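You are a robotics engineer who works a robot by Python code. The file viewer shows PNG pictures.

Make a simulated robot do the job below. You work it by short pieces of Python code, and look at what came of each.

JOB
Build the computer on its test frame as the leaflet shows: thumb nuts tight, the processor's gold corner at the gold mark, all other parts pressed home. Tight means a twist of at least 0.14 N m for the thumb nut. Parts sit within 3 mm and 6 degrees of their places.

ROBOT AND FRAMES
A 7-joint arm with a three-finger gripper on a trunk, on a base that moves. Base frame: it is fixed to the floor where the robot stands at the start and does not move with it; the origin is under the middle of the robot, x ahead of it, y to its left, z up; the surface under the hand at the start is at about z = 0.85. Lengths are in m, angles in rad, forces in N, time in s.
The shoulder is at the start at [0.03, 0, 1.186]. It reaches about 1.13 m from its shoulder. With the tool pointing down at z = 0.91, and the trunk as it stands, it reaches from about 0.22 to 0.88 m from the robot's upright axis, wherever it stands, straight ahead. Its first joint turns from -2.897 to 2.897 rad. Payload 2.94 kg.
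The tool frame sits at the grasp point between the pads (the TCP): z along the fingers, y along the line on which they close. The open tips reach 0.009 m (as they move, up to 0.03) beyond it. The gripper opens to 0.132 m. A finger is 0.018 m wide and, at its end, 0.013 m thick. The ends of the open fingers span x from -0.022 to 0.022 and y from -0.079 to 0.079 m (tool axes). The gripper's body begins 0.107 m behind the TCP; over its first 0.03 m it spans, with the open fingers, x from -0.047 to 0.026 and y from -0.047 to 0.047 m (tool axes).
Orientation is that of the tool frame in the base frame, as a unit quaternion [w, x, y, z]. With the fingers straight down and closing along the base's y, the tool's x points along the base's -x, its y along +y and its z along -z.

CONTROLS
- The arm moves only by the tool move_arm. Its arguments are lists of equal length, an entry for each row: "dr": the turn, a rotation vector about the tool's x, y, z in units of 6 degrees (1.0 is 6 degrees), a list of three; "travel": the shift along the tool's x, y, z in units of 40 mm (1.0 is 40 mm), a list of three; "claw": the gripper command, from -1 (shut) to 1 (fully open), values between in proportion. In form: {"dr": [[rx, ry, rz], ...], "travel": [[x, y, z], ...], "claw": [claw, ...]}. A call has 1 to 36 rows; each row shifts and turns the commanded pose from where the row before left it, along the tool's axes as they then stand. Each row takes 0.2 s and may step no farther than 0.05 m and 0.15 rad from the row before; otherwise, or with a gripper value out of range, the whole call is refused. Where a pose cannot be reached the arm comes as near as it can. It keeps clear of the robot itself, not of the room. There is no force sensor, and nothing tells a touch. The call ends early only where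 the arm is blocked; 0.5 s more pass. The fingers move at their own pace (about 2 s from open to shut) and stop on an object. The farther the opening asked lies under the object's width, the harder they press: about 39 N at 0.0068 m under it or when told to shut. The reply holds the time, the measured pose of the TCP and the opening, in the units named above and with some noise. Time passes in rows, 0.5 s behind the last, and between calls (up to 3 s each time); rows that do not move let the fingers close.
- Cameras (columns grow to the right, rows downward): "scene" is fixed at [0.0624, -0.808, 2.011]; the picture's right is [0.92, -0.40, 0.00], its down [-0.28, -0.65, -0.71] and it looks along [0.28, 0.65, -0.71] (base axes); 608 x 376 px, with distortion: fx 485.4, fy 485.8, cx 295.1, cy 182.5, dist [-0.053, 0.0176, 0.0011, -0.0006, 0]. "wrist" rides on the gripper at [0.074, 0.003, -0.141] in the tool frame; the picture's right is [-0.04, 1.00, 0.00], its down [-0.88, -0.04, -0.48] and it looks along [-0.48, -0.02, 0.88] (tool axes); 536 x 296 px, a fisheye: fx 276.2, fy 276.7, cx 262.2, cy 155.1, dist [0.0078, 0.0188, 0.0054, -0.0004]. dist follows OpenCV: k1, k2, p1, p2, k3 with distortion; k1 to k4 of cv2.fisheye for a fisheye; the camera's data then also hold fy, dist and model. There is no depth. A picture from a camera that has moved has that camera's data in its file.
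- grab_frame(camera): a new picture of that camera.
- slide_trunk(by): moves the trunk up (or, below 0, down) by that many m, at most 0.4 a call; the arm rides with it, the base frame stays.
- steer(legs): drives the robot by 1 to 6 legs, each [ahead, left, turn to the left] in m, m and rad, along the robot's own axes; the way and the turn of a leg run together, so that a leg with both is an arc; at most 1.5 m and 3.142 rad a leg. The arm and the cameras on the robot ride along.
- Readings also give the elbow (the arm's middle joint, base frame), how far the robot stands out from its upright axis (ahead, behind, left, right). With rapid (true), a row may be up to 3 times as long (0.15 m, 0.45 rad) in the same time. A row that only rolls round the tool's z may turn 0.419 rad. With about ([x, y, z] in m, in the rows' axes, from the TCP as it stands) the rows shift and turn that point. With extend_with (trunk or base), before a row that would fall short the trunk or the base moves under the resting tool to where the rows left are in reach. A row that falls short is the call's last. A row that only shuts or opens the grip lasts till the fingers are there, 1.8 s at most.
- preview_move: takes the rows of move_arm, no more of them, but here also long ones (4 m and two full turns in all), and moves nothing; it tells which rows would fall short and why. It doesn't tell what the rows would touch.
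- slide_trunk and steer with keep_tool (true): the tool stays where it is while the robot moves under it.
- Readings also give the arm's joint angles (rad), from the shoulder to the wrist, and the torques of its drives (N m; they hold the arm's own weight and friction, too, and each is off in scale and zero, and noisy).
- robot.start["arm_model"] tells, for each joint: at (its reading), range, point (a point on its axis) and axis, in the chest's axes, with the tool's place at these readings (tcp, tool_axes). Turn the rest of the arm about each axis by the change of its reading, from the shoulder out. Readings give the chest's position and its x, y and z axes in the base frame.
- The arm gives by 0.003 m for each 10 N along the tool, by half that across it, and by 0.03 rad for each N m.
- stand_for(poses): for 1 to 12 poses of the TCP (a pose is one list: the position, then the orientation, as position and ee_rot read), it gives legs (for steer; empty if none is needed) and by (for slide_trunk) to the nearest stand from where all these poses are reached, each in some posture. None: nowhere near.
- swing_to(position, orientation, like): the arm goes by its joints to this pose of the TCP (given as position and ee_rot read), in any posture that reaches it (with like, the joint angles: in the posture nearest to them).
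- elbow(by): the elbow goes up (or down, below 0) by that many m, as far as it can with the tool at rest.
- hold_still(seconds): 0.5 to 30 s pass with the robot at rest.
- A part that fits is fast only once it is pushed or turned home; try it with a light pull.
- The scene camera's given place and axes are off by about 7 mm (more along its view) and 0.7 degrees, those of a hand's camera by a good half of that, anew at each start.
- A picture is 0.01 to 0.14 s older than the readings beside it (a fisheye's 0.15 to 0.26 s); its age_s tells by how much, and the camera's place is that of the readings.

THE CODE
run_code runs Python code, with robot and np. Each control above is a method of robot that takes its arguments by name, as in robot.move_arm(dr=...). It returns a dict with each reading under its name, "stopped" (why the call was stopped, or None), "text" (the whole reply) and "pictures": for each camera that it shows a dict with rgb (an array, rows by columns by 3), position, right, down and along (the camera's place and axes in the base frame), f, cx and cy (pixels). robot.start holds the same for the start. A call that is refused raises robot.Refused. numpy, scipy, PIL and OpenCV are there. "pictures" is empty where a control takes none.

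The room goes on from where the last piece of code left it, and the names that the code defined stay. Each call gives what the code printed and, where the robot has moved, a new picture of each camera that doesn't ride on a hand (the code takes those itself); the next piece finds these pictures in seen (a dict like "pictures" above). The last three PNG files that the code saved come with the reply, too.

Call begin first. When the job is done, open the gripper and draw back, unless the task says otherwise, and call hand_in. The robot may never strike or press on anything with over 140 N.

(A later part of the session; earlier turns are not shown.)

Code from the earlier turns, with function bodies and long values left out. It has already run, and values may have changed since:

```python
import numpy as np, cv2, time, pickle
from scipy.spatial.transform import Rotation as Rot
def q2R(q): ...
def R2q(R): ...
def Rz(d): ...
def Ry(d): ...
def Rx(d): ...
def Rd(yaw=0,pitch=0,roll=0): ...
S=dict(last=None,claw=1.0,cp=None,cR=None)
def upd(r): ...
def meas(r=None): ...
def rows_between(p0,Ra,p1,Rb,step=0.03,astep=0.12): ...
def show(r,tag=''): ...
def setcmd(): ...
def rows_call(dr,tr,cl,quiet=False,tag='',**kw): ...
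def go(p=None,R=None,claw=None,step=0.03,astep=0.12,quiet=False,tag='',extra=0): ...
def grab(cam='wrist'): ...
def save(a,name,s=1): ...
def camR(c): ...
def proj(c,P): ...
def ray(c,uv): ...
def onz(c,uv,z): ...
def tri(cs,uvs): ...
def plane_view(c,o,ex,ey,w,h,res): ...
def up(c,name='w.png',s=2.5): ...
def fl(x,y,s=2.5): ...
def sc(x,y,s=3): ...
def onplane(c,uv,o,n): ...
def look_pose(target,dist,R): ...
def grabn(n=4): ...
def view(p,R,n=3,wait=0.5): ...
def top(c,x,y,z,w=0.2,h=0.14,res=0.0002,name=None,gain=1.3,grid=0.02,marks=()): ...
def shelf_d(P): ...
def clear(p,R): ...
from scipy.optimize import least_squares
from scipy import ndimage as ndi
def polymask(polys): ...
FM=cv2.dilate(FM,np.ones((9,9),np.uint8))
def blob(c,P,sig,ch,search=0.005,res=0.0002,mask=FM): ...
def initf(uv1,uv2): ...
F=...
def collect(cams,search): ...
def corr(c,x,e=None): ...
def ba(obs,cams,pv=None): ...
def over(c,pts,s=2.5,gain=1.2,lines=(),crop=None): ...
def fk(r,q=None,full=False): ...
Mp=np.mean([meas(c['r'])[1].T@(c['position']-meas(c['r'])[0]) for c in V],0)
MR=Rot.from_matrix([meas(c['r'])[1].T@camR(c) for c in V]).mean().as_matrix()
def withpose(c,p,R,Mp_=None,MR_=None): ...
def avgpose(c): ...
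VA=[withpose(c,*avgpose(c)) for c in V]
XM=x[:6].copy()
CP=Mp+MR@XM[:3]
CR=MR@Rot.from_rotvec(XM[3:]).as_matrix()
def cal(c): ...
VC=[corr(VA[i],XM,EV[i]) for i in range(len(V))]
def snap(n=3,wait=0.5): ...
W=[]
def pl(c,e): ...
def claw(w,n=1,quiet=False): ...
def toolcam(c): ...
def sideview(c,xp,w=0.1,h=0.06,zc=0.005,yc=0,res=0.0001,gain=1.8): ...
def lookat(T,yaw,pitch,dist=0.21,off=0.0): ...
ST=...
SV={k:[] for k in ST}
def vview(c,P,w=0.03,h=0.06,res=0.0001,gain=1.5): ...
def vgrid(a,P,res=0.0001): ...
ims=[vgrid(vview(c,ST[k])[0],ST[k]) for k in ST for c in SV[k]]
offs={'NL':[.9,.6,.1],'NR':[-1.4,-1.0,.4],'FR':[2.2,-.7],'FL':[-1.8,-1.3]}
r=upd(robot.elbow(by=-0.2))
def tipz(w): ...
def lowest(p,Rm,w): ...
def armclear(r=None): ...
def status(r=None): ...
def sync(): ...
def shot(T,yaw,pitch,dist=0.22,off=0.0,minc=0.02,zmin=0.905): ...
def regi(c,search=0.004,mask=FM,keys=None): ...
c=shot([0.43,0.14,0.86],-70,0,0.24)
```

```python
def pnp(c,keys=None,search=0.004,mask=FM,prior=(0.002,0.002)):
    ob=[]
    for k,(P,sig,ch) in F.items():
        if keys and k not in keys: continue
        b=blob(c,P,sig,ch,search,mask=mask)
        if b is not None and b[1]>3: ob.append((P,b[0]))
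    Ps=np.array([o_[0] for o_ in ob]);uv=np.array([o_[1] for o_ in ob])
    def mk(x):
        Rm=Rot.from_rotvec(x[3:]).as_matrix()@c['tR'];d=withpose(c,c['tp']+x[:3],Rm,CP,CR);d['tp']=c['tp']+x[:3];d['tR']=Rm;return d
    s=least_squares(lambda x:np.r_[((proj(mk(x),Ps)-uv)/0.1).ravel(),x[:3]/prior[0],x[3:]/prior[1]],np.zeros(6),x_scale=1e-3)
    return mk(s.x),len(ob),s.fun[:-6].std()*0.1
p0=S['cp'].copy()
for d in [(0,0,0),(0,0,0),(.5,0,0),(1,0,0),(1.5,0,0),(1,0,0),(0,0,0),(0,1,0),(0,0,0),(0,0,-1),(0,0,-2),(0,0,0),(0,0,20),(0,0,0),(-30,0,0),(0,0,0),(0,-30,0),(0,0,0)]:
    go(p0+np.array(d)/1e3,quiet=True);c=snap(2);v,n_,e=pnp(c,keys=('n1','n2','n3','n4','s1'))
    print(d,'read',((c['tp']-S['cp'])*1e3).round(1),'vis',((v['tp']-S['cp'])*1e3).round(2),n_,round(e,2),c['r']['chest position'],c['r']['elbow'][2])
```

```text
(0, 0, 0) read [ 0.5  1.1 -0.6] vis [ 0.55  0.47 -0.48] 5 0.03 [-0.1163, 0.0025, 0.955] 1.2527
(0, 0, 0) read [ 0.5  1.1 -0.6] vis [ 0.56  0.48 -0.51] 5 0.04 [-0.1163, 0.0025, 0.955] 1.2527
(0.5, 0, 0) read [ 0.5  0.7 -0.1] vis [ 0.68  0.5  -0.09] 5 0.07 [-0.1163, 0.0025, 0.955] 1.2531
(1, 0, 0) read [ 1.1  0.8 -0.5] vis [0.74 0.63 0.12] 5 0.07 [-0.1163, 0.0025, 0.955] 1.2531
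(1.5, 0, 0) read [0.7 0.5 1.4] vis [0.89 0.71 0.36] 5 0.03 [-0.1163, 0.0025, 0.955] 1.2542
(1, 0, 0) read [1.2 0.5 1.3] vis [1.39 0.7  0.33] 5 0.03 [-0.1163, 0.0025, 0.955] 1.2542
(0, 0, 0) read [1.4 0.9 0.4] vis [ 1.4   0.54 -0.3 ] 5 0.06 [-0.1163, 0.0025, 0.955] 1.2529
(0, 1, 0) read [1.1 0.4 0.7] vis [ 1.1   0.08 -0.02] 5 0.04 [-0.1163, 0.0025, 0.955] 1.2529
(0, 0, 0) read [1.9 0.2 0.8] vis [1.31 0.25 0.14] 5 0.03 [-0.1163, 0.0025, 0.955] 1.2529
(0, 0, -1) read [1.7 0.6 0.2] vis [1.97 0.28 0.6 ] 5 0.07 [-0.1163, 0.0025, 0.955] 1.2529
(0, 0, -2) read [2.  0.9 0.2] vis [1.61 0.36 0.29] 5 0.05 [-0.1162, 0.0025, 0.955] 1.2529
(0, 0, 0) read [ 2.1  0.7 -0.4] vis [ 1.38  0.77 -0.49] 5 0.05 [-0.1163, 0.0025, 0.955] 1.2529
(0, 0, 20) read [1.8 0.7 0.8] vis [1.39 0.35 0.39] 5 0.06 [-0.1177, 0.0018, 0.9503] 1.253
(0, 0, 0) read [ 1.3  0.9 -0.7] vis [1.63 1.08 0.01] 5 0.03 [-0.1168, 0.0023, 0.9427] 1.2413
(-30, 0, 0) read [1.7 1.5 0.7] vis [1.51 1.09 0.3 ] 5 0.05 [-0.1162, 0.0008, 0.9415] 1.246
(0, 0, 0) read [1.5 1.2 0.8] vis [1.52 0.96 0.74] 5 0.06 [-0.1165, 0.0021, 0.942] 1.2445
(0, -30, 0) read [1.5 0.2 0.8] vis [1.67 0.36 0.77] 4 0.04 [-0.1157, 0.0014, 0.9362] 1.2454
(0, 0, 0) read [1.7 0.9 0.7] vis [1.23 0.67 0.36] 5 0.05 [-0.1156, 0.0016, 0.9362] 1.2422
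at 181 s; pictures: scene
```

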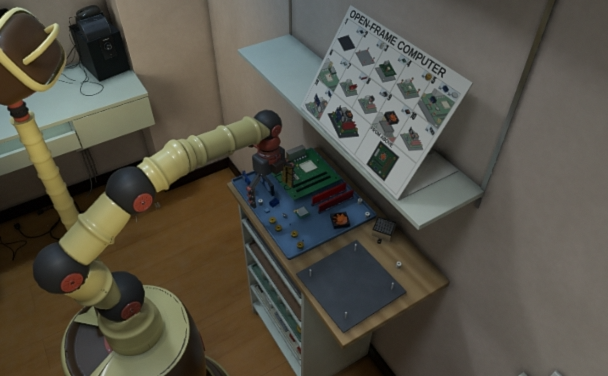

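```python
def seg(a,b,n=12,m=0.08):
    a=np.array(a,float);b=np.array(b,float);t=np.linspace(m,1-m,n)[:,None];return np.hstack([a+(b-a)*t,np.tile((b-a)/np.linalg.norm(b-a),(n,1))])
def circ(cen,r,n=24,a0=0,a1=360,Rm=np.eye(3)):
    a=np.radians(np.linspace(a0,a1,n,endpoint=(a1-a0<360)));z=0*a
    return np.hstack([np.array(cen)+r*np.c_[np.cos(a),np.sin(a),z]@Rm.T,np.c_[-np.sin(a),np.cos(a),z]@Rm.T])
def rect(cen,yaw,lx,ly,n=12,sides='NFLR',m=0.08):
    Rm=Rz(yaw);C=lambda i,j:np.array(cen)+Rm@[i*lx/2,j*ly/2,0]
    d={'N':(C(-1,1),C(-1,-1)),'R':(C(-1,-1),C(1,-1)),'F':(C(1,-1),C(1,1)),'L':(C(1,1),C(-1,1))}
    return np.vstack([seg(*d[s],n,m) for s in sides])
def find_edges(c,M,rng,mask,chan=None,pol=0,thr=2.0):
    u=proj(c,M[:,:3]);t=proj(c,M[:,:3]+M[:,3:]*1e-4)-u;t/=np.linalg.norm(t,axis=1)[:,None]+1e-12;nn=np.c_[t[:,1],-t[:,0]]
    s=np.arange(-rng-1,rng+1.01,0.125);im=c['rgb'].astype(np.float32)
    prof=0
    for dt in(-0.7,0,0.7):
        g=(u[:,None]+s[None,:,None]*nn[:,None]+dt*t[:,None])
        prof=prof+np.stack([ndi.map_coordinates(c.setdefault('spl',[ndi.spline_filter(im[...,k]) for k in range(3)])[k] if 'spl' not in c else c['spl'][k],[g[...,1],g[...,0]],order=3,prefilter=False,mode='nearest') for k in range(3)],-1)/3
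    d=ndi.gaussian_filter1d(prof,3,axis=1,order=1,mode='nearest')*8
    if chan is None: g=np.linalg.norm(d,axis=2)
    else:
        g=d@np.array(chan,float); g=np.abs(g) if pol==0 else g*pol
    g[:,:8]=-1e9;g[:,-8:]=-1e9
    j=g.argmax(1);ok=(j>8)&(j<len(s)-9)&(g.max(1)>thr)&(u[:,0]>3)&(u[:,0]<c['rgb'].shape[1]-4)&(u[:,1]>3)&(u[:,1]<c['rgb'].shape[0]-4)
    if mask is not None: ok&=mask[np.clip(u[:,1],0,295).astype(int),np.clip(u[:,0],0,535).astype(int)]==0
    return u+s[j][:,None]*nn,nn,ok
def fit(cams,model,x0,sig,rngs=(4,2.5,1.5),mask=FM,chan=None,pol=0,thr=2.0,verbose=True):
    "model(x,c)->edge samples; sig: prior widths"
    x0=np.array(x0,float);sig=np.array(sig,float);x=x0.copy()
    for rng in rngs:
        E=[find_edges(c,model(x,c),rng,mask,chan,pol,thr) for c in cams]
        def res(z):
            xx=x0+z*sig
            return np.concatenate([(((proj(c,model(xx,c)[:,:3])-e)*nn).sum(1)/0.25)[ok] for c,(e,nn,ok) in zip(cams,E)]+[z])
        s=least_squares(res,(x-x0)/sig,loss='cauchy',f_scale=1.5);x=x0+s.x*sig
    r=s.fun[:-len(x)]*0.25
    if verbose: print('fit',np.round(x,4).tolist(),'n',len(r),'med %.2f'%np.median(np.abs(r)))
    return x
go([0.42,0.1,0.98],Rd(0,0),quiet=True)
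FV=[]
for yw,pt,T in [(-50,0,[0.48,-0.13,0.86]),(9,5,[0.51,-0.163,0.86]),(60,0,[0.49,-0.19,0.86]),(9,20,[0.56,-0.155,0.86])]:
    c=shot(T,yw,pt,0.26,0)
    if c is not None: FV.append(c)
fm=lambda x,c:rect([x[0],x[1],x[2]],x[3],x[4],x[5],25)
for cs in (FV,[VC[i] for i in(0,14,16,17,18)],*[[c] for c in FV]):
    xf=fit(cs,fm,[0.514,-0.164,0.856,9.4,0.226,0.226],[.003,.003,.003,1,.003,.003])
xf=fit(FV,fm,[0.514,-0.164,0.856,9.4,0.226,0.226],[.003,.003,.003,1,.003,.003])
save(over(FV[1],fm(xf,0)[:,:3]),'a.png');save(over(FV[2],fm(xf,0)[:,:3]),'b.png')
```

```text
40 low 0.944 [ 0.4419 -0.0861  0.9536] err [ 0.8 -0.8 -0.5]
  q [0.164, -0.361, 1.248, 0.855, 0.002, 1.396, 0.709] elbow [0.0279, -0.0183, 1.2507] chest z 0.9344 shelf clear 0.070
41 low 0.937 [ 0.4449 -0.1743  0.9482] err [ 1.1  0.7 -1.2]
  q [0.339, -0.344, 1.244, 0.852, 0.049, 1.309, -0.501] elbow [0.0301, -0.0424, 1.2523] chest z 0.9325 shelf clear 0.099
42 low 0.944 [ 0.4618 -0.2408  0.9536] err [ 1.3 -0.5 -1.4]
  q [0.415, -0.115, 1.112, 0.728, 0.005, 1.414, -1.461] elbow [0.0797, -0.0716, 1.246] chest z 0.9351 shelf clear 0.067
43 low 0.912 [ 0.4746 -0.1695  0.9281] err [1.1 1.4 0. ]
  q [0.37, -0.457, 1.309, 0.984, 0.208, 1.011, -0.613] elbow [-0.0006, -0.0349, 1.2523] chest z 0.9328 shelf clear 0.139
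fit [0.5128, -0.1628, 0.8569, 9.684, 0.2248, 0.2242] n 279 med 0.24
fit [0.5132, -0.1632, 0.8571, 9.5915, 0.2244, 0.2241] n 411 med 0.12
fit [0.5147, -0.1638, 0.8551, 9.5853, 0.2251, 0.2258] n 87 med 0.11
fit [0.5134, -0.162, 0.8553, 9.6434, 0.226, 0.2256] n 80 med 0.12
fit [0.5135, -0.1622, 0.8556, 9.549, 0.2254, 0.2255] n 76 med 0.01
fit [0.5141, -0.1624, 0.856, 9.6461, 0.2262, 0.2257] n 53 med 0.12
fit [0.5128, -0.1628, 0.8569, 9.684, 0.2248, 0.2242] n 279 med 0.24
at 196 s; pictures: scene, a.png, b.png
```

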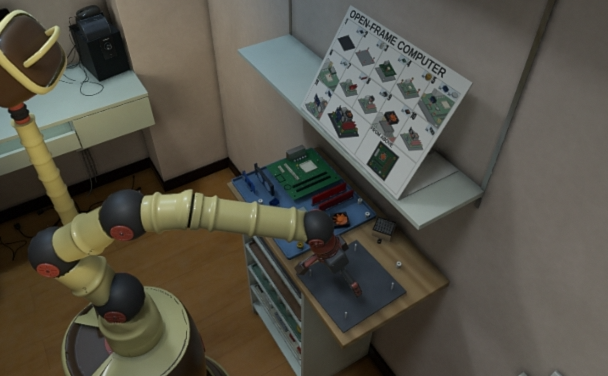

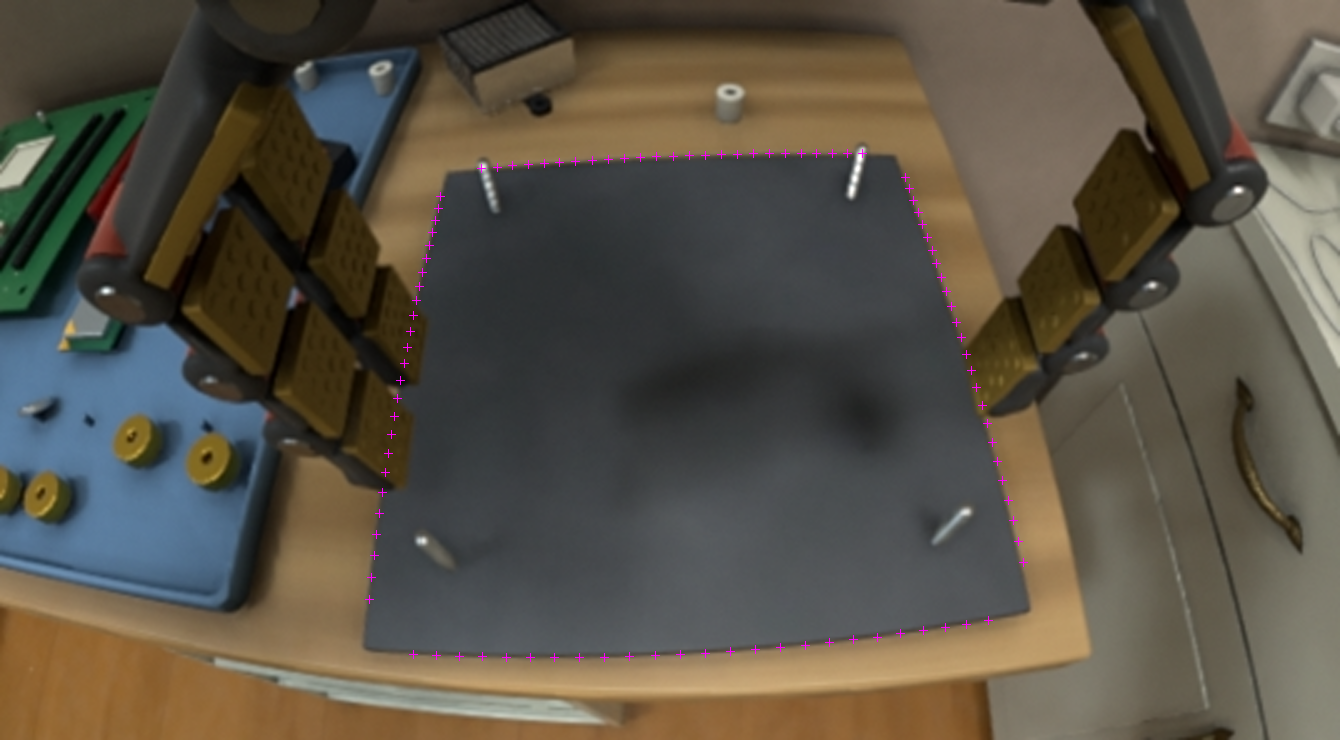

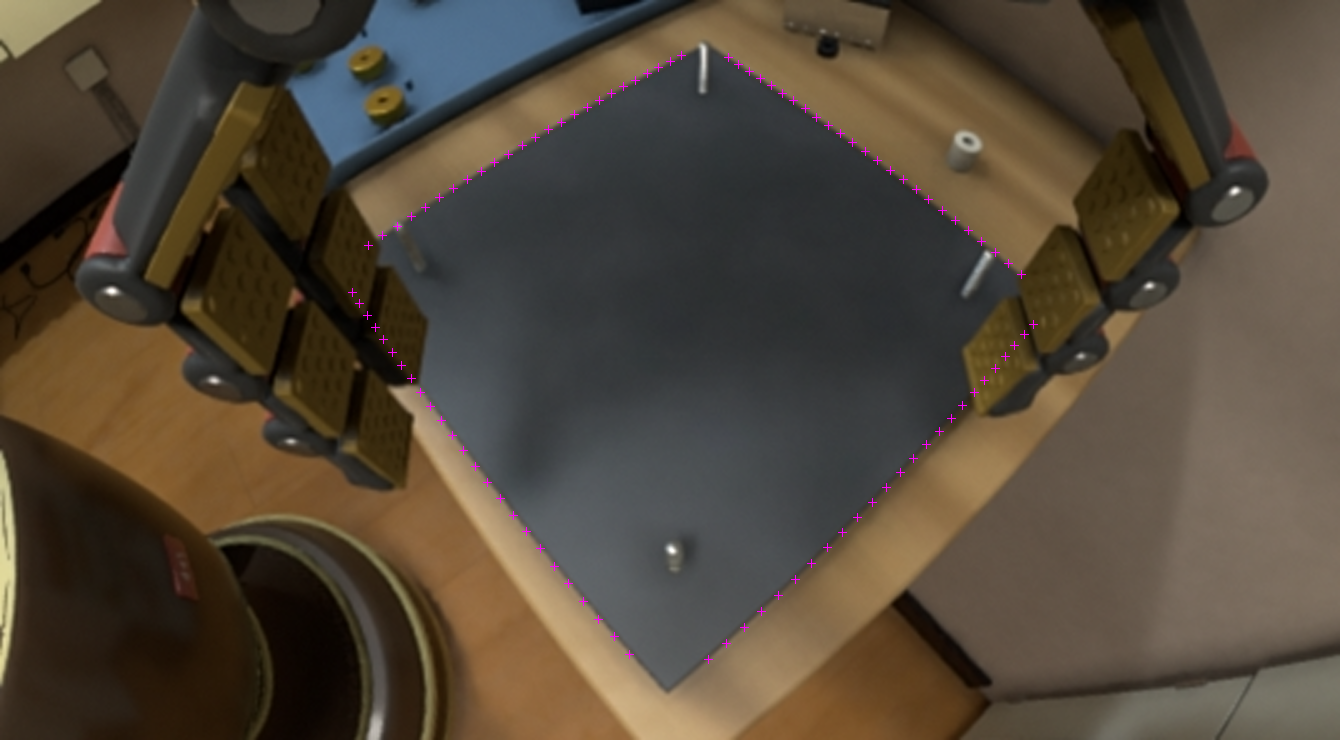

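```python
FR_=dict(c=np.array([0.5137,-0.1630,0.856]),yaw=9.6)
def fp(a,b,z=0): return FR_['c']+Rz(FR_['yaw'])@np.array([a,b,z])
for k,(a,b) in dict(NL=(-1,1),NR=(-1,-1),FL=(1,1),FR=(1,-1)).items(): ST[k]=fp(a*0.082,b*0.082,0.014);print(k,ST[k])
for k,r0,r1 in(('s1',0.0075,0.003),('n1',0.0112,0.0028),('n2',0.0112,0.0028)):
    for c in (W[20],W[21],W[19]):
        P=F[k][0];d=P-c['position'];az=np.degrees(np.arctan2(d[1],d[0]))
        fit([c],lambda x,c:np.vstack([circ([x[0],x[1],P[2]],x[2],24,az-100,az+100),circ([x[0],x[1],P[2]],x[3],24)]),[P[0],P[1],r0,r1],[.002,.002,.001,.001],rngs=(2.5,1.5))
go([0.40,0.05,0.98],Rd(0,0),quiet=True)
A=shot([0.40,0.15,0.86],0,30,0.25,0);up(A,'a.png')
ims=[vgrid(vview(A,F[k][0],0.04,0.05)[0],F[k][0]) for k in('n1','n2','s1')]
ims2=[top(W[21],*F[k][0],0.04,0.05,0.0001,grid=0.005) for k in('n1','n2','s1')]
save(np.vstack([np.hstack(ims),np.hstack(ims2)]),'b.png')
```

```text
NL [ 0.4192 -0.0958  0.87  ]
NR [ 0.4465 -0.2575  0.87  ]
FL [ 0.5809 -0.0685  0.87  ]
FR [ 0.6082 -0.2302  0.87  ]
fit [0.3918, 0.2291, 0.007, 0.0024] n 48 med 0.03
fit [0.3911, 0.2296, 0.0069, 0.0027] n 48 med 0.05
fit [0.3906, 0.2289, 0.007, 0.0026] n 13 med 0.03
fit [0.3976, 0.1391, 0.0103, 0.0028] n 48 med 0.02
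fit [0.3972, 0.1401, 0.0103, 0.0028] n 48 med 0.06
fit [0.3969, 0.139, 0.0107, 0.0026] n 48 med 0.10
fit [0.4022, 0.1014, 0.0104, 0.0029] n 48 med 0.10
fit [0.4019, 0.1024, 0.0102, 0.0026] n 48 med 0.07
fit [0.4016, 0.1013, 0.0108, 0.0028] n 48 med 0.07
refused: shelf 0.286 low 0.888
Traceback (most recent call last):
  File "code28", line 10, in <module>
    A=shot([0.40,0.15,0.86],0,30,0.25,0);up(A,'a.png')
                                         ~~^^^^^^^^^^^
TypeError: 'NoneType' object is not subscriptable
at 198 s; pictures: scene
```

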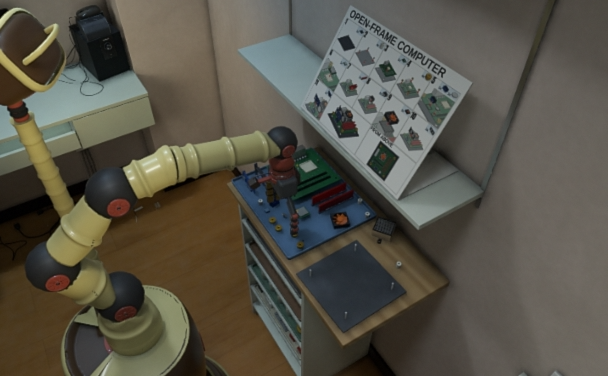

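```python
go([0.44,0.0,0.97],Rd(60,15),quiet=True)
go([0.44,0.01,0.935],Rd(90,35));A=snap();status();up(A,'a.png')
ims=[vgrid(vview(A,P,0.045,0.05)[0],P) for P in(F['n3'][0],F['n2'][0],[0.437,0.142,0.865])]
ims2=[vgrid(vview(A,P,0.045,0.05)[0],P) for P in(F['s1'][0],[0.425,0.207,0.865],[0.487,0.127,0.865])]
save(np.vstack([np.hstack(ims),np.hstack(ims2)]),'b.png')
```

```text
t=202 p [0.4405 0.0112 0.9341] open 0.1317  err mm [ 0.5  1.2 -0.9] deg [-0.03  0.05  0.1 ] 
  q [0.265, -0.281, 1.213, 0.974, 0.593, 1.44, -1.979] elbow [0.0486, -0.0388, 1.2513] chest z 0.9391 shelf clear 0.089
at 203 s; pictures: scene, a.png, b.png
```

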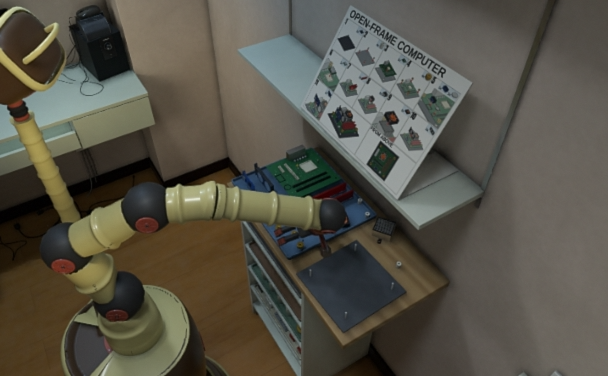

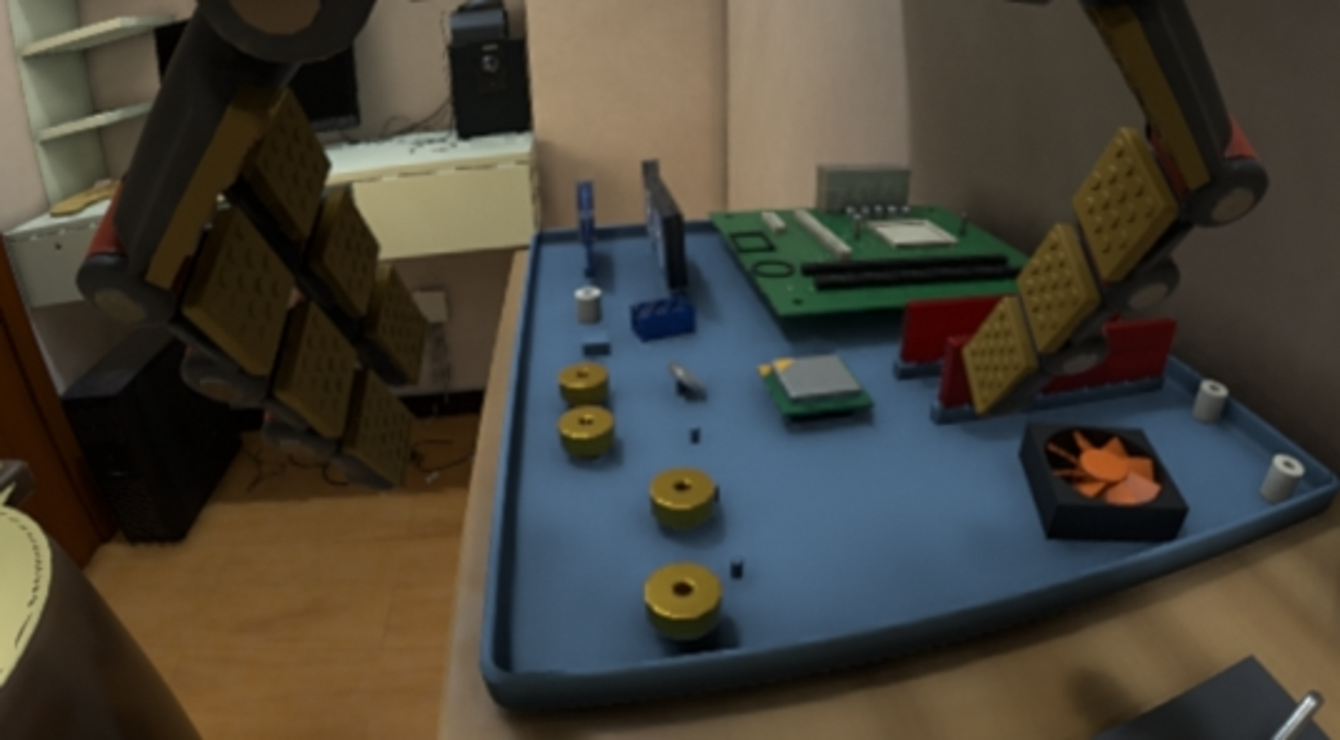

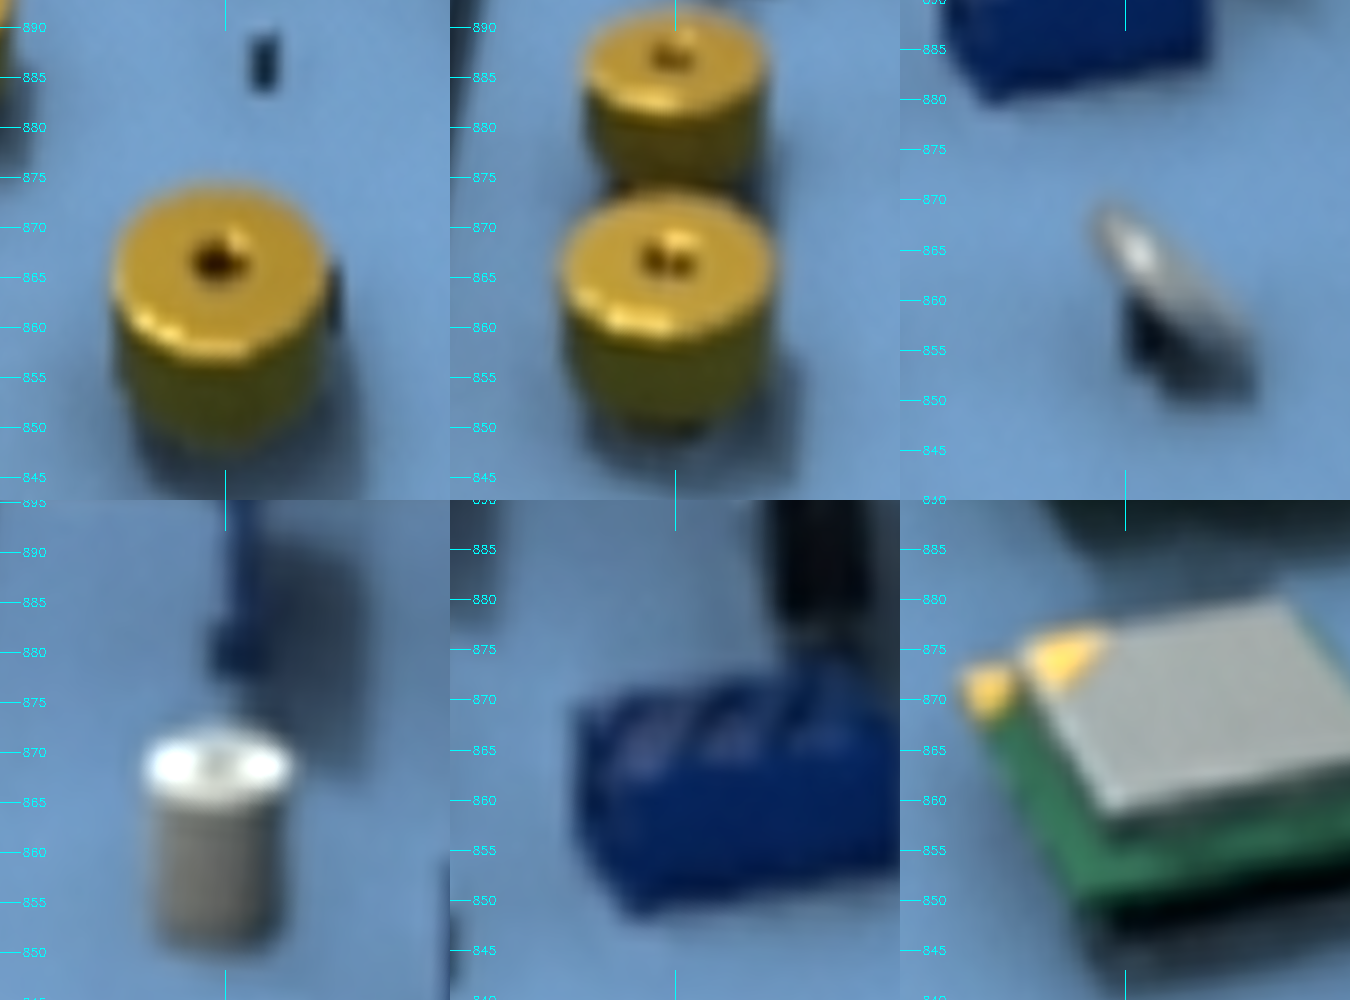

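```python
TV=[A]
for p,Rm in [([0.43,0.03,0.95],Rd(90,30)),([0.42,0.10,0.99],Rd(90,-30)),([0.40,0.10,1.0],Rd(0,0)),([0.42,0.13,0.99],Rd(-90,-25)),([0.42,0.2,0.96],Rd(-90,30)),([0.36,0.1,0.96],Rd(0,20))]:
    assert clear(np.array(p),Rm)>0.03 and lowest(np.array(p),Rm,0.132)>0.92
    go(S['cp']*[1,1,0]+[0,0,max(S['cp'][2],0.98)],quiet=True)
    go(p,Rm,quiet=True);TV.append(snap());status();regi(TV[-1])
cams=VA+[withpose(c,c['tp'],c['tR']) for c in W[19:22]+W[40:44]+TV]
obs=collect([corr(c,XM) for c in cams],0.0045);print(len(obs))
obs=[o_ for o_ in obs if o_[0] not in('h3','h4')]
x,r_,s_=ba(obs,cams,pv=(0.0004,0.001));print(x[:6],np.median(np.linalg.norm(r_,axis=1)),np.sqrt((r_**2).mean()))
cov=np.linalg.inv(s_.jac.T@s_.jac);print(np.sqrt(np.diag(cov))[:9])
for j,k in enumerate(F): print(k,x[6+3*j:9+3*j],((x[6+3*j:9+3*j]-F[k][0])*1e3).round(1))
print(Mp+MR@x[:3],CP)
print((x[6+3*len(F):].reshape(-1,6)*1e3).round(1)[19:])
```

```text
q [0.199, -0.344, 1.194, 1.019, 0.522, 1.403, -1.892] elbow [0.0291, -0.0234, 1.2684] chest z 0.9391 shelf clear 0.086
[('n1', [-0.7, -1.1]), ('n2', [-0.7, -1.0]), ('n3', [-0.7, -0.7]), ('n4', [-0.8, -0.7]), ('s1', [-0.6, -1.7]), ('s2', [-2.0, -1.5]), ('s3', [-1.7, -0.9]), ('h1', [-1.0, -1.8]), ('gm', [-2.8, -2.3])]
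  q [-0.429, -0.22, 1.059, 0.939, -0.471, 1.593, -1.094] elbow [0.0404, 0.0625, 1.2685] chest z 0.9326 shelf clear 0.054
[('n1', [-0.1, -0.4]), ('n2', [-0.2, -0.4]), ('n3', [-0.2, -0.5]), ('n4', [-0.2, -0.5]), ('s1', [-0.1, -0.2]), ('s2', [-0.3, -0.7]), ('s3', [-0.7, -0.7]), ('h1', [-0.1, -0.3])]
  q [-0.201, -0.433, 1.133, 0.995, 0.0, 1.44, 0.201] elbow [-0.01, 0.0193, 1.2798] chest z 0.9326 shelf clear 0.090
[('n1', [0.1, -0.1]), ('n2', [0.1, -0.0]), ('n3', [0.2, -0.1]), ('n4', [0.0, -0.1]), ('s1', [0.4, -0.0]), ('s2', [0.9, -0.4]), ('s3', [0.4, -0.6]), ('h2', [0.7, 0.0]), ('h1', [0.3, -0.0]), ('s4', [0.2, -1.1])]
  q [-0.031, -0.394, 1.124, 1.045, 0.445, 1.368, 1.51] elbow [0.0051, 0.0025, 1.2785] chest z 0.933 shelf clear 0.080
[('n1', [0.5, -0.1]), ('n2', [0.4, -0.2]), ('n3', [0.4, -0.1]), ('n4', [0.3, -0.3]), ('s1', [0.5, -0.1]), ('h2', [0.9, 0.0]), ('h1', [0.5, -0.0])]
  q [-0.579, -0.045, 0.981, 0.897, -0.433, 1.6, 2.208] elbow [0.0751, 0.1064, 1.2615] chest z 0.9409 shelf clear 0.043
[('n1', [0.2, 2.3]), ('n2', [0.0, 2.3]), ('n3', [-0.3, 2.6]), ('n4', [-0.2, 3.4]), ('s1', [0.1, 1.7]), ('h2', [-0.9, 2.1])]
  q [-0.272, -0.73, 1.066, 1.545, -0.119, 0.92, 0.332] elbow [-0.1248, -0.0097, 1.2986] chest z 0.9322 shelf clear 0.221
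[('n1', [-1.3, -0.1]), ('n2', [-1.4, 0.5]), ('n3', [-2.0, 0.7]), ('n4', [-1.9, 1.2]), ('s1', [-1.4, -0.9]), ('h1', [-3.0, -0.9])]
225
[ 0.0036  0.0041  0.0088 -0.0003 -0.0011 -0.0088] 0.0878469130143937 0.14204067113876925
[0.0001 0.0002 0.0003 0.0004 0.0005 0.0006 0.0001 0.0001 0.0004]
n1 [0.3973 0.139  0.8672] [ 0.  -0.  -0.6]
n2 [0.402  0.1013 0.8672] [-0.  -0.  -0.5]
n3 [0.4373 0.0594 0.8672] [-0.1  0.  -0.5]
n4 [0.4362 0.0129 0.8672] [-0.   0.  -0.5]
s1 [0.3913 0.2289 0.8696] [ 0.   0.  -0.7]
s2 [0.6896 0.0978 0.8698] [ 0.2 -0.  -0.9]
s3 [0.681  0.0353 0.8696] [ 0.1 -0.1 -0.8]
h2 [0.6636 0.2184 0.8733] [ 0.3  0.2 -1. ]
h1 [0.5008 0.198  0.8738] [-0.  -0.  -0.6]
gm [0.569  0.332  0.8734] [-0.2 -0.  -0.6]
h3 [0.6429 0.3803 0.875 ] [0. 0. 0.]
h4 [0.482  0.3653 0.8709] [0. 0. 0.]
s4 [ 0.6694 -0.1689  0.8656] [-0.3  0.1 -0.5]
[ 0.0653  0.0066 -0.1346] [ 0.0654  0.0067 -0.1351]
[[ 0.1  0.3  0.1 -0.4 -0.1  0.8]
 [ 0.2 -0.2  0.1  0.7  0.5 -0.8]
 [-0.   0.7 -0.2 -0.3  0.3  0.6]
 [-0.1 -0.1 -0.6  0.1  0.4 -0.1]
 [-0.5  0.2  0.2 -1.1 -0.9  0.2]
 [-0.2 -0.  -0.   0.  -0.5  0.1]
 [-0.4 -0.2  0.1 -0.2 -0.8  0.1]
 [-0.6  0.6 -0.1 -1.1 -0.7 -0.2]
 [-0.4  0.  -0.  -0.7 -0.9 -0.1]
 [ 0.1  0.4  0.2 -0.2 -0.5 -0.7]
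 [ 0.1 -0.1  0.2  1.1  0.7 -0.9]
 [-0.2 -0.   0.3  0.1 -0.5 -0.3]
 [ 0.2  0.4  0.3 -2.1  0.2 -0.4]
 [-0.2  0.7 -1.3 -1.5  0.3 -0.1]]
at 225 s; pictures: scene
```

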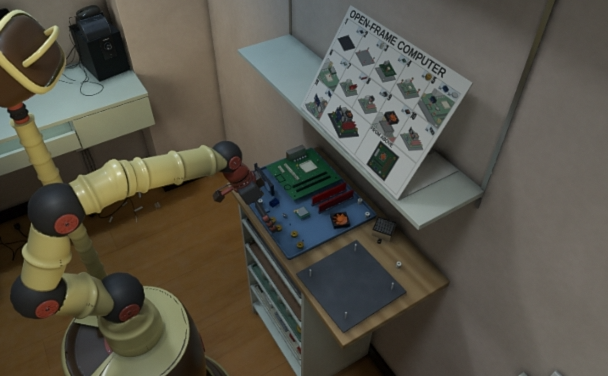

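```python
XM=x[:6].copy();CP=Mp+MR@XM[:3]; CR=MR@Rot.from_rotvec(XM[3:]).as_matrix()
for j,k in enumerate(F): F[k][0]=x[6+3*j:9+3*j]
del F['h3'],F['h4']
FR_['c'][2]=0.8555
def recam(c,p,Rm):
    d=withpose(c,p,Rm,CP,CR);d['tp']=np.array(p);d['tR']=Rm;return d
def look(n=3,g=0.6,wait=0.5):
    "picture whose pose is made the belief of the command"
    c=snap(n,wait);e=c['tp']-S['cp']
    S['cp']=S['cp']+e*(1.0 if np.linalg.norm(e)>0.002 else g)
    c=recam(c,S['cp'],c['tR']);c['e']=e;W[-1]=c;return c
def tcp_for(P,Rm,off): return np.array(P)-Rm@np.array(off)
def fingermask(w,pad=0.002,extra=()):
    m=np.zeros((296,536),np.uint8);tc=toolcam(W[-1]);tz=tipz(w)
    def box(pts):
        uv=proj(tc,np.array(pts));cv2.fillConvexPoly(m,cv2.convexHull(uv.astype(np.int32)),1)
    for sg,x0,x1 in((1,-.022,.022),(-1,-.009,.009)):
        for z0,z1,t in((tz-.024,tz,.013),(tz-.045,tz-.02,.021),(tz-.072,tz-.04,.025)):
            box([[x,sg*(w/2+y),z] for x in(x0-pad,x1+pad) for y in(-pad/2,t+pad) for z in(z0,z1+pad/2)])
        box([[x,sg*y,z] for x in(x0-pad,x1+pad) for y,z in((w/2+.002,tz-.065),(w/2+.03,tz-.065),(.018,-.11),(.05,-.11))])
    return m
def ringfit(c,P,ro,ri,mask=None,rngs=(5,2.5,1.5),sig=.003,half=100,verbose=True):
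    d=np.array(P)-c['position'];az=np.degrees(np.arctan2(d[1],d[0]))
    x=fit([c],lambda x,c:np.vstack([circ([x[0],x[1],P[2]],x[2],24,az-half,az+half),circ([x[0],x[1],P[2]],x[3],16)]),[P[0],P[1],ro,ri],[sig,sig,.0003,.0003],rngs=rngs,mask=mask,verbose=verbose)
    return np.array([x[0],x[1],P[2]])
def zoom(c,P,half=45,s=8,pts=(),lines=(),gain=1.4):
    u=np.array([535,295])-proj(c,np.array(P));x0=int(np.clip(u[0]-half,0,536-2*half));y0=int(np.clip(u[1]-half,0,296-2*half))
    return over(c,pts,s,gain,lines,crop=(x0,y0,x0+2*half,y0+2*half))
def loop(M): return np.vstack([M[:,:3],M[:1,:3]])
go([0.38,0.2,0.97],Rd(5,14),quiet=True);claw(0.03)
Rg=Rd(5,14);P=F['s1'][0].copy()
# spacer top centre in tool frame at grasp
OFFS=np.array([-0.0012,0,0.0185])
pg=tcp_for(P,Rg,OFFS);print(pg,lowest(pg,Rg,0.03))
go(pg+[0,0,0.025],Rg);c=look();status()
m=fingermask(0.03);P=ringfit(c,P,0.007,0.0026,m);print(P,c['e'])
a=c.copy();a['rgb']=c['rgb']*(1-0.3*m[...,None]);save(over(a,[P]),'a.png')
```

```text
claw 0.0300 t=228 p [0.3821 0.1997 0.969 ] open 0.03  err mm [ 2.1 -0.3 -1. ] deg [ 0.22  0.1  -0.24] 
[0.3857 0.2284 0.8872] 0.8535306524568671
 t=229 p [0.3866 0.2288 0.9123] open 0.03  err mm [0.9 0.4 0.1] deg [ 0.12 -0.02 -0.37] 
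  q [-0.494, -0.433, 1.054, 1.361, -0.115, 0.934, 0.471] elbow [-0.0287, 0.0333, 1.3042] chest z 0.9409 shelf clear 0.157
fit [0.3912, 0.2286, 0.007, 0.0027] n 40 med 0.09
[0.3912 0.2286 0.8696] [ 0.0014  0.0008 -0.0004]
at 229 s; pictures: scene, a.png
```

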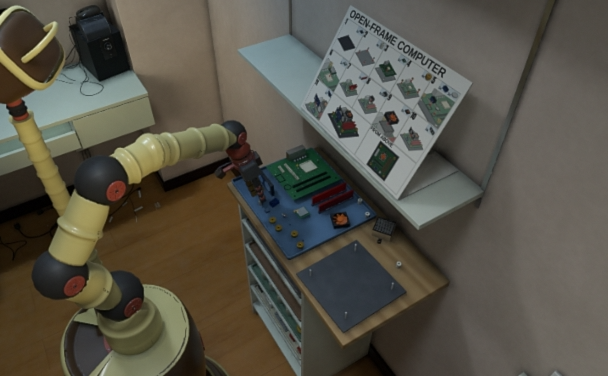

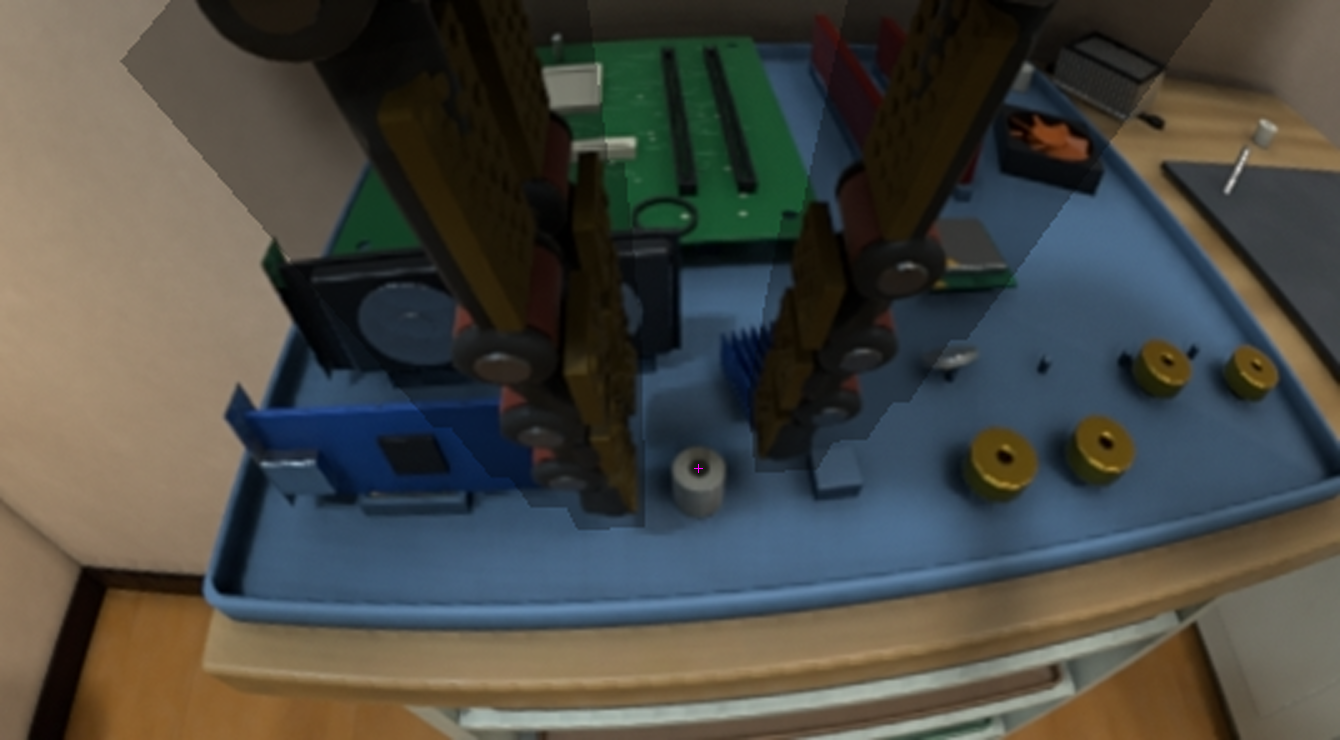

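```python
Rg=Rd(5,15);OFFS=np.array([-0.001,0,0.020])
pg=tcp_for(P,Rg,OFFS);print(pg,lowest(pg,Rg,0.02))
go(pg+[0,0,0.012],Rg,step=0.01);claw(0.022)
go(pg,Rg,step=0.004);c0=look();P0=ringfit(c0,P,0.007,0.0026,fingermask(0.022,0.001));print(P0,c0['tR'].T@(P0-c0['tp']),c0['e'])
claw(0.011);c1=look()
go(S['cp']+[0,0,0.02],step=0.005);c2=look()
save(np.hstack([zoom(c,c['tp']+c['tR']@OFFS,30,8,gain=2) for c in(c0,c1,c2)]),'a.png')
print(S['last']['opening'])
```

```text
[0.3851 0.2281 0.8886] 0.8551813591714374
 t=230 p [0.3857 0.2289 0.901 ] open 0.03  err mm [0.6 0.8 0.4] deg [-0.05  0.16 -0.27] 
claw 0.0220 t=231 p [0.3858 0.2271 0.9019] open 0.0221  err mm [ 0.7 -1.   1.3] deg [-0.05  0.16 -0.27] 
 t=232 p [0.3871 0.2293 0.8893] open 0.0221  err mm [2.  1.2 0.7] deg [-0.17  0.16 -0.28] 
fit [0.3917, 0.2295, 0.0069, 0.0028] n 40 med 0.11
[0.3917 0.2295 0.8696] [0.0004 0.0001 0.0199] [0.0019 0.001  0.0003]
claw 0.0110 t=234 p [0.3867 0.2292 0.8889] open 0.0132  err mm [-0.3  0.1 -0.1] deg [ 0.08 -0.3  -0.25] 
 t=235 p [0.386  0.2289 0.9091] open 0.0132  err mm [-0.8  0.5  0.4] deg [ 0.08 -0.3  -0.25] 
0.0132
at 236 s; pictures: scene, a.png
```

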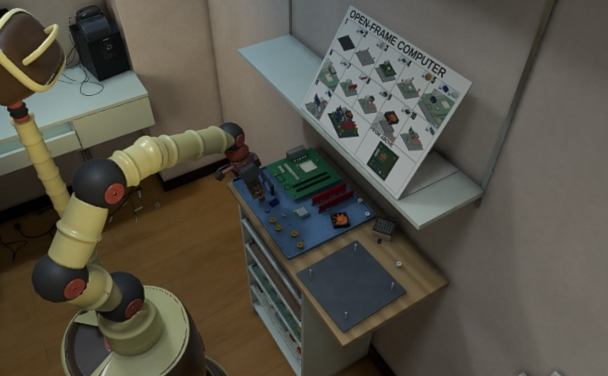

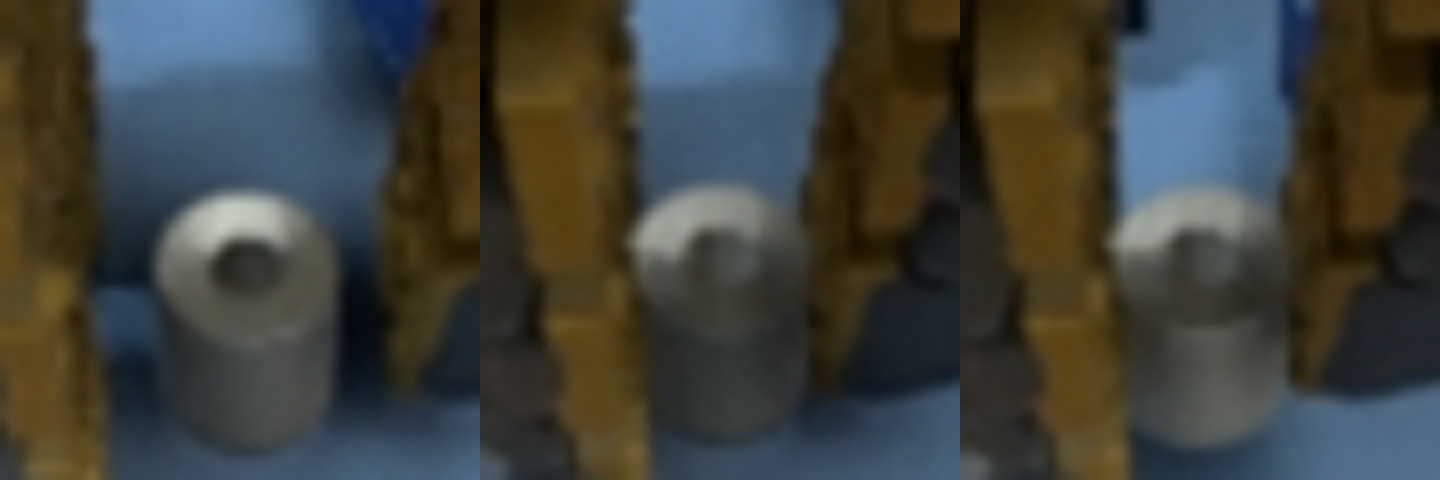

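```python
def cyl_edges(c,T,Rm,r,h,ri=None,sides=False,halfT=70,halfB=70,rb=None):
    "T top centre, Rm columns with z = up axis"
    d=Rm.T@(T-c['position']);az=np.degrees(np.arctan2(d[1],d[0]));up_=Rm[:,2]
    M=[circ(T,r,16,az-halfT,az+halfT,Rm),circ(T-up_*h,rb or r,16,az+180-halfB,az+180+halfB,Rm)]
    if ri: M.append(circ(T,ri,12,0,360,Rm))
    if sides:
        for s in(90,-90):
            e=Rm@np.array([np.cos(np.radians(az+s)),np.sin(np.radians(az+s)),0])*r;M.append(seg(T+e,T+e-up_*h,6))
    return np.vstack(M)
def inhand_cyl(c,T0,Rrel,r,h,ri=None,rb=None,sig=(.001,.001,.0002,3,1),mask=None,rngs=(3,1.5),**kw):
    tc=toolcam(c)
    mk=lambda x:(x[:3],Ry(x[3])@Rx(x[4])@Rrel)
    mod=lambda x,c:cyl_edges(c,*mk(x),r,h,ri,rb=rb,**kw)
    x=fit([tc],mod,[*T0,0,0],sig,rngs=rngs,mask=mask,thr=1.0)
    T,Rm=mk(x);return T,Rm,zoom(tc,T0,30,8,pts=mod(x,tc)[:,:3],gain=2)
ims=[]
for c in(c0,c1,c2):
    T,Rr,im=inhand_cyl(c,[0,0,0.0199],Rg.T,0.007,0.016,0.0027);ims.append(im);print(T,T-Rr[:,2]*0.016)
save(np.hstack(ims),'a.png')
HB=T-Rr[:,2]*0.016;HR=Rr
def frame_fit(c,mask,verbose=True):
    x=fit([c],lambda x,c:rect([x[0],x[1],FR_['c'][2]],x[2],0.2256,0.2256,40,m=0.03),[*FR_['c'][:2],FR_['yaw']],[.002,.002,.15],mask=mask,verbose=verbose)
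    return lambda a,b,z=0:np.array([x[0],x[1],FR_['c'][2]])+Rz(x[2])@np.array([a,b,z])
go(S['cp']+[0,0,0.05],quiet=True)
Rp=Rd(10,15)
go(tcp_for([*ST['NL'][:2],0.925],Rp,HB),Rp,quiet=True)
go(tcp_for([*ST['NL'][:2],0.900],Rp,HB),Rp,step=0.01);c=look();status()
m=fingermask(0.014);f_=frame_fit(c,m);s=f_(-.082,.082);print(s,c['e'])
save(over(c,[],lines=[[s,s+[0,0,0.03]]]),'b.png');save(zoom(c,s+[0,0,0.025],45,10,pts=[s,s+[0,0,0.028]]),'c.png')
```

```text
fit [0.0005, 0.0001, 0.02, -1.3582, 0.6494] n 44 med 0.15
[0.0005 0.0001 0.02  ] [ 0.0043 -0.0001  0.0355]
fit [-0.0003, 0.0006, 0.0199, -0.8652, 0.6783] n 42 med 0.15
[-0.0003  0.0006  0.0199] [0.0036 0.0004 0.0354]
fit [-0.0002, 0.0004, 0.02, -1.5582, -0.6483] n 42 med 0.17
[-0.0002  0.0004  0.02  ] [0.0035 0.0006 0.0355]
 t=240 p [ 0.4134 -0.0981  0.9345] open 0.0132  err mm [-0.1 -0.7 -0.7] deg [ 0.12  0.02 -0.38] 
  q [0.25, -0.464, 0.981, 1.443, 0.133, 0.942, -0.482] elbow [-0.0438, -0.0111, 1.3142] chest z 0.9393 shelf clear 0.170
fit [0.5147, -0.1636, 9.6051] n 94 med 0.06
[ 0.4201 -0.0965  0.8555] [-0.0009 -0.0006 -0.0006]
at 241 s; pictures: scene, a.png, b.png, c.png
```

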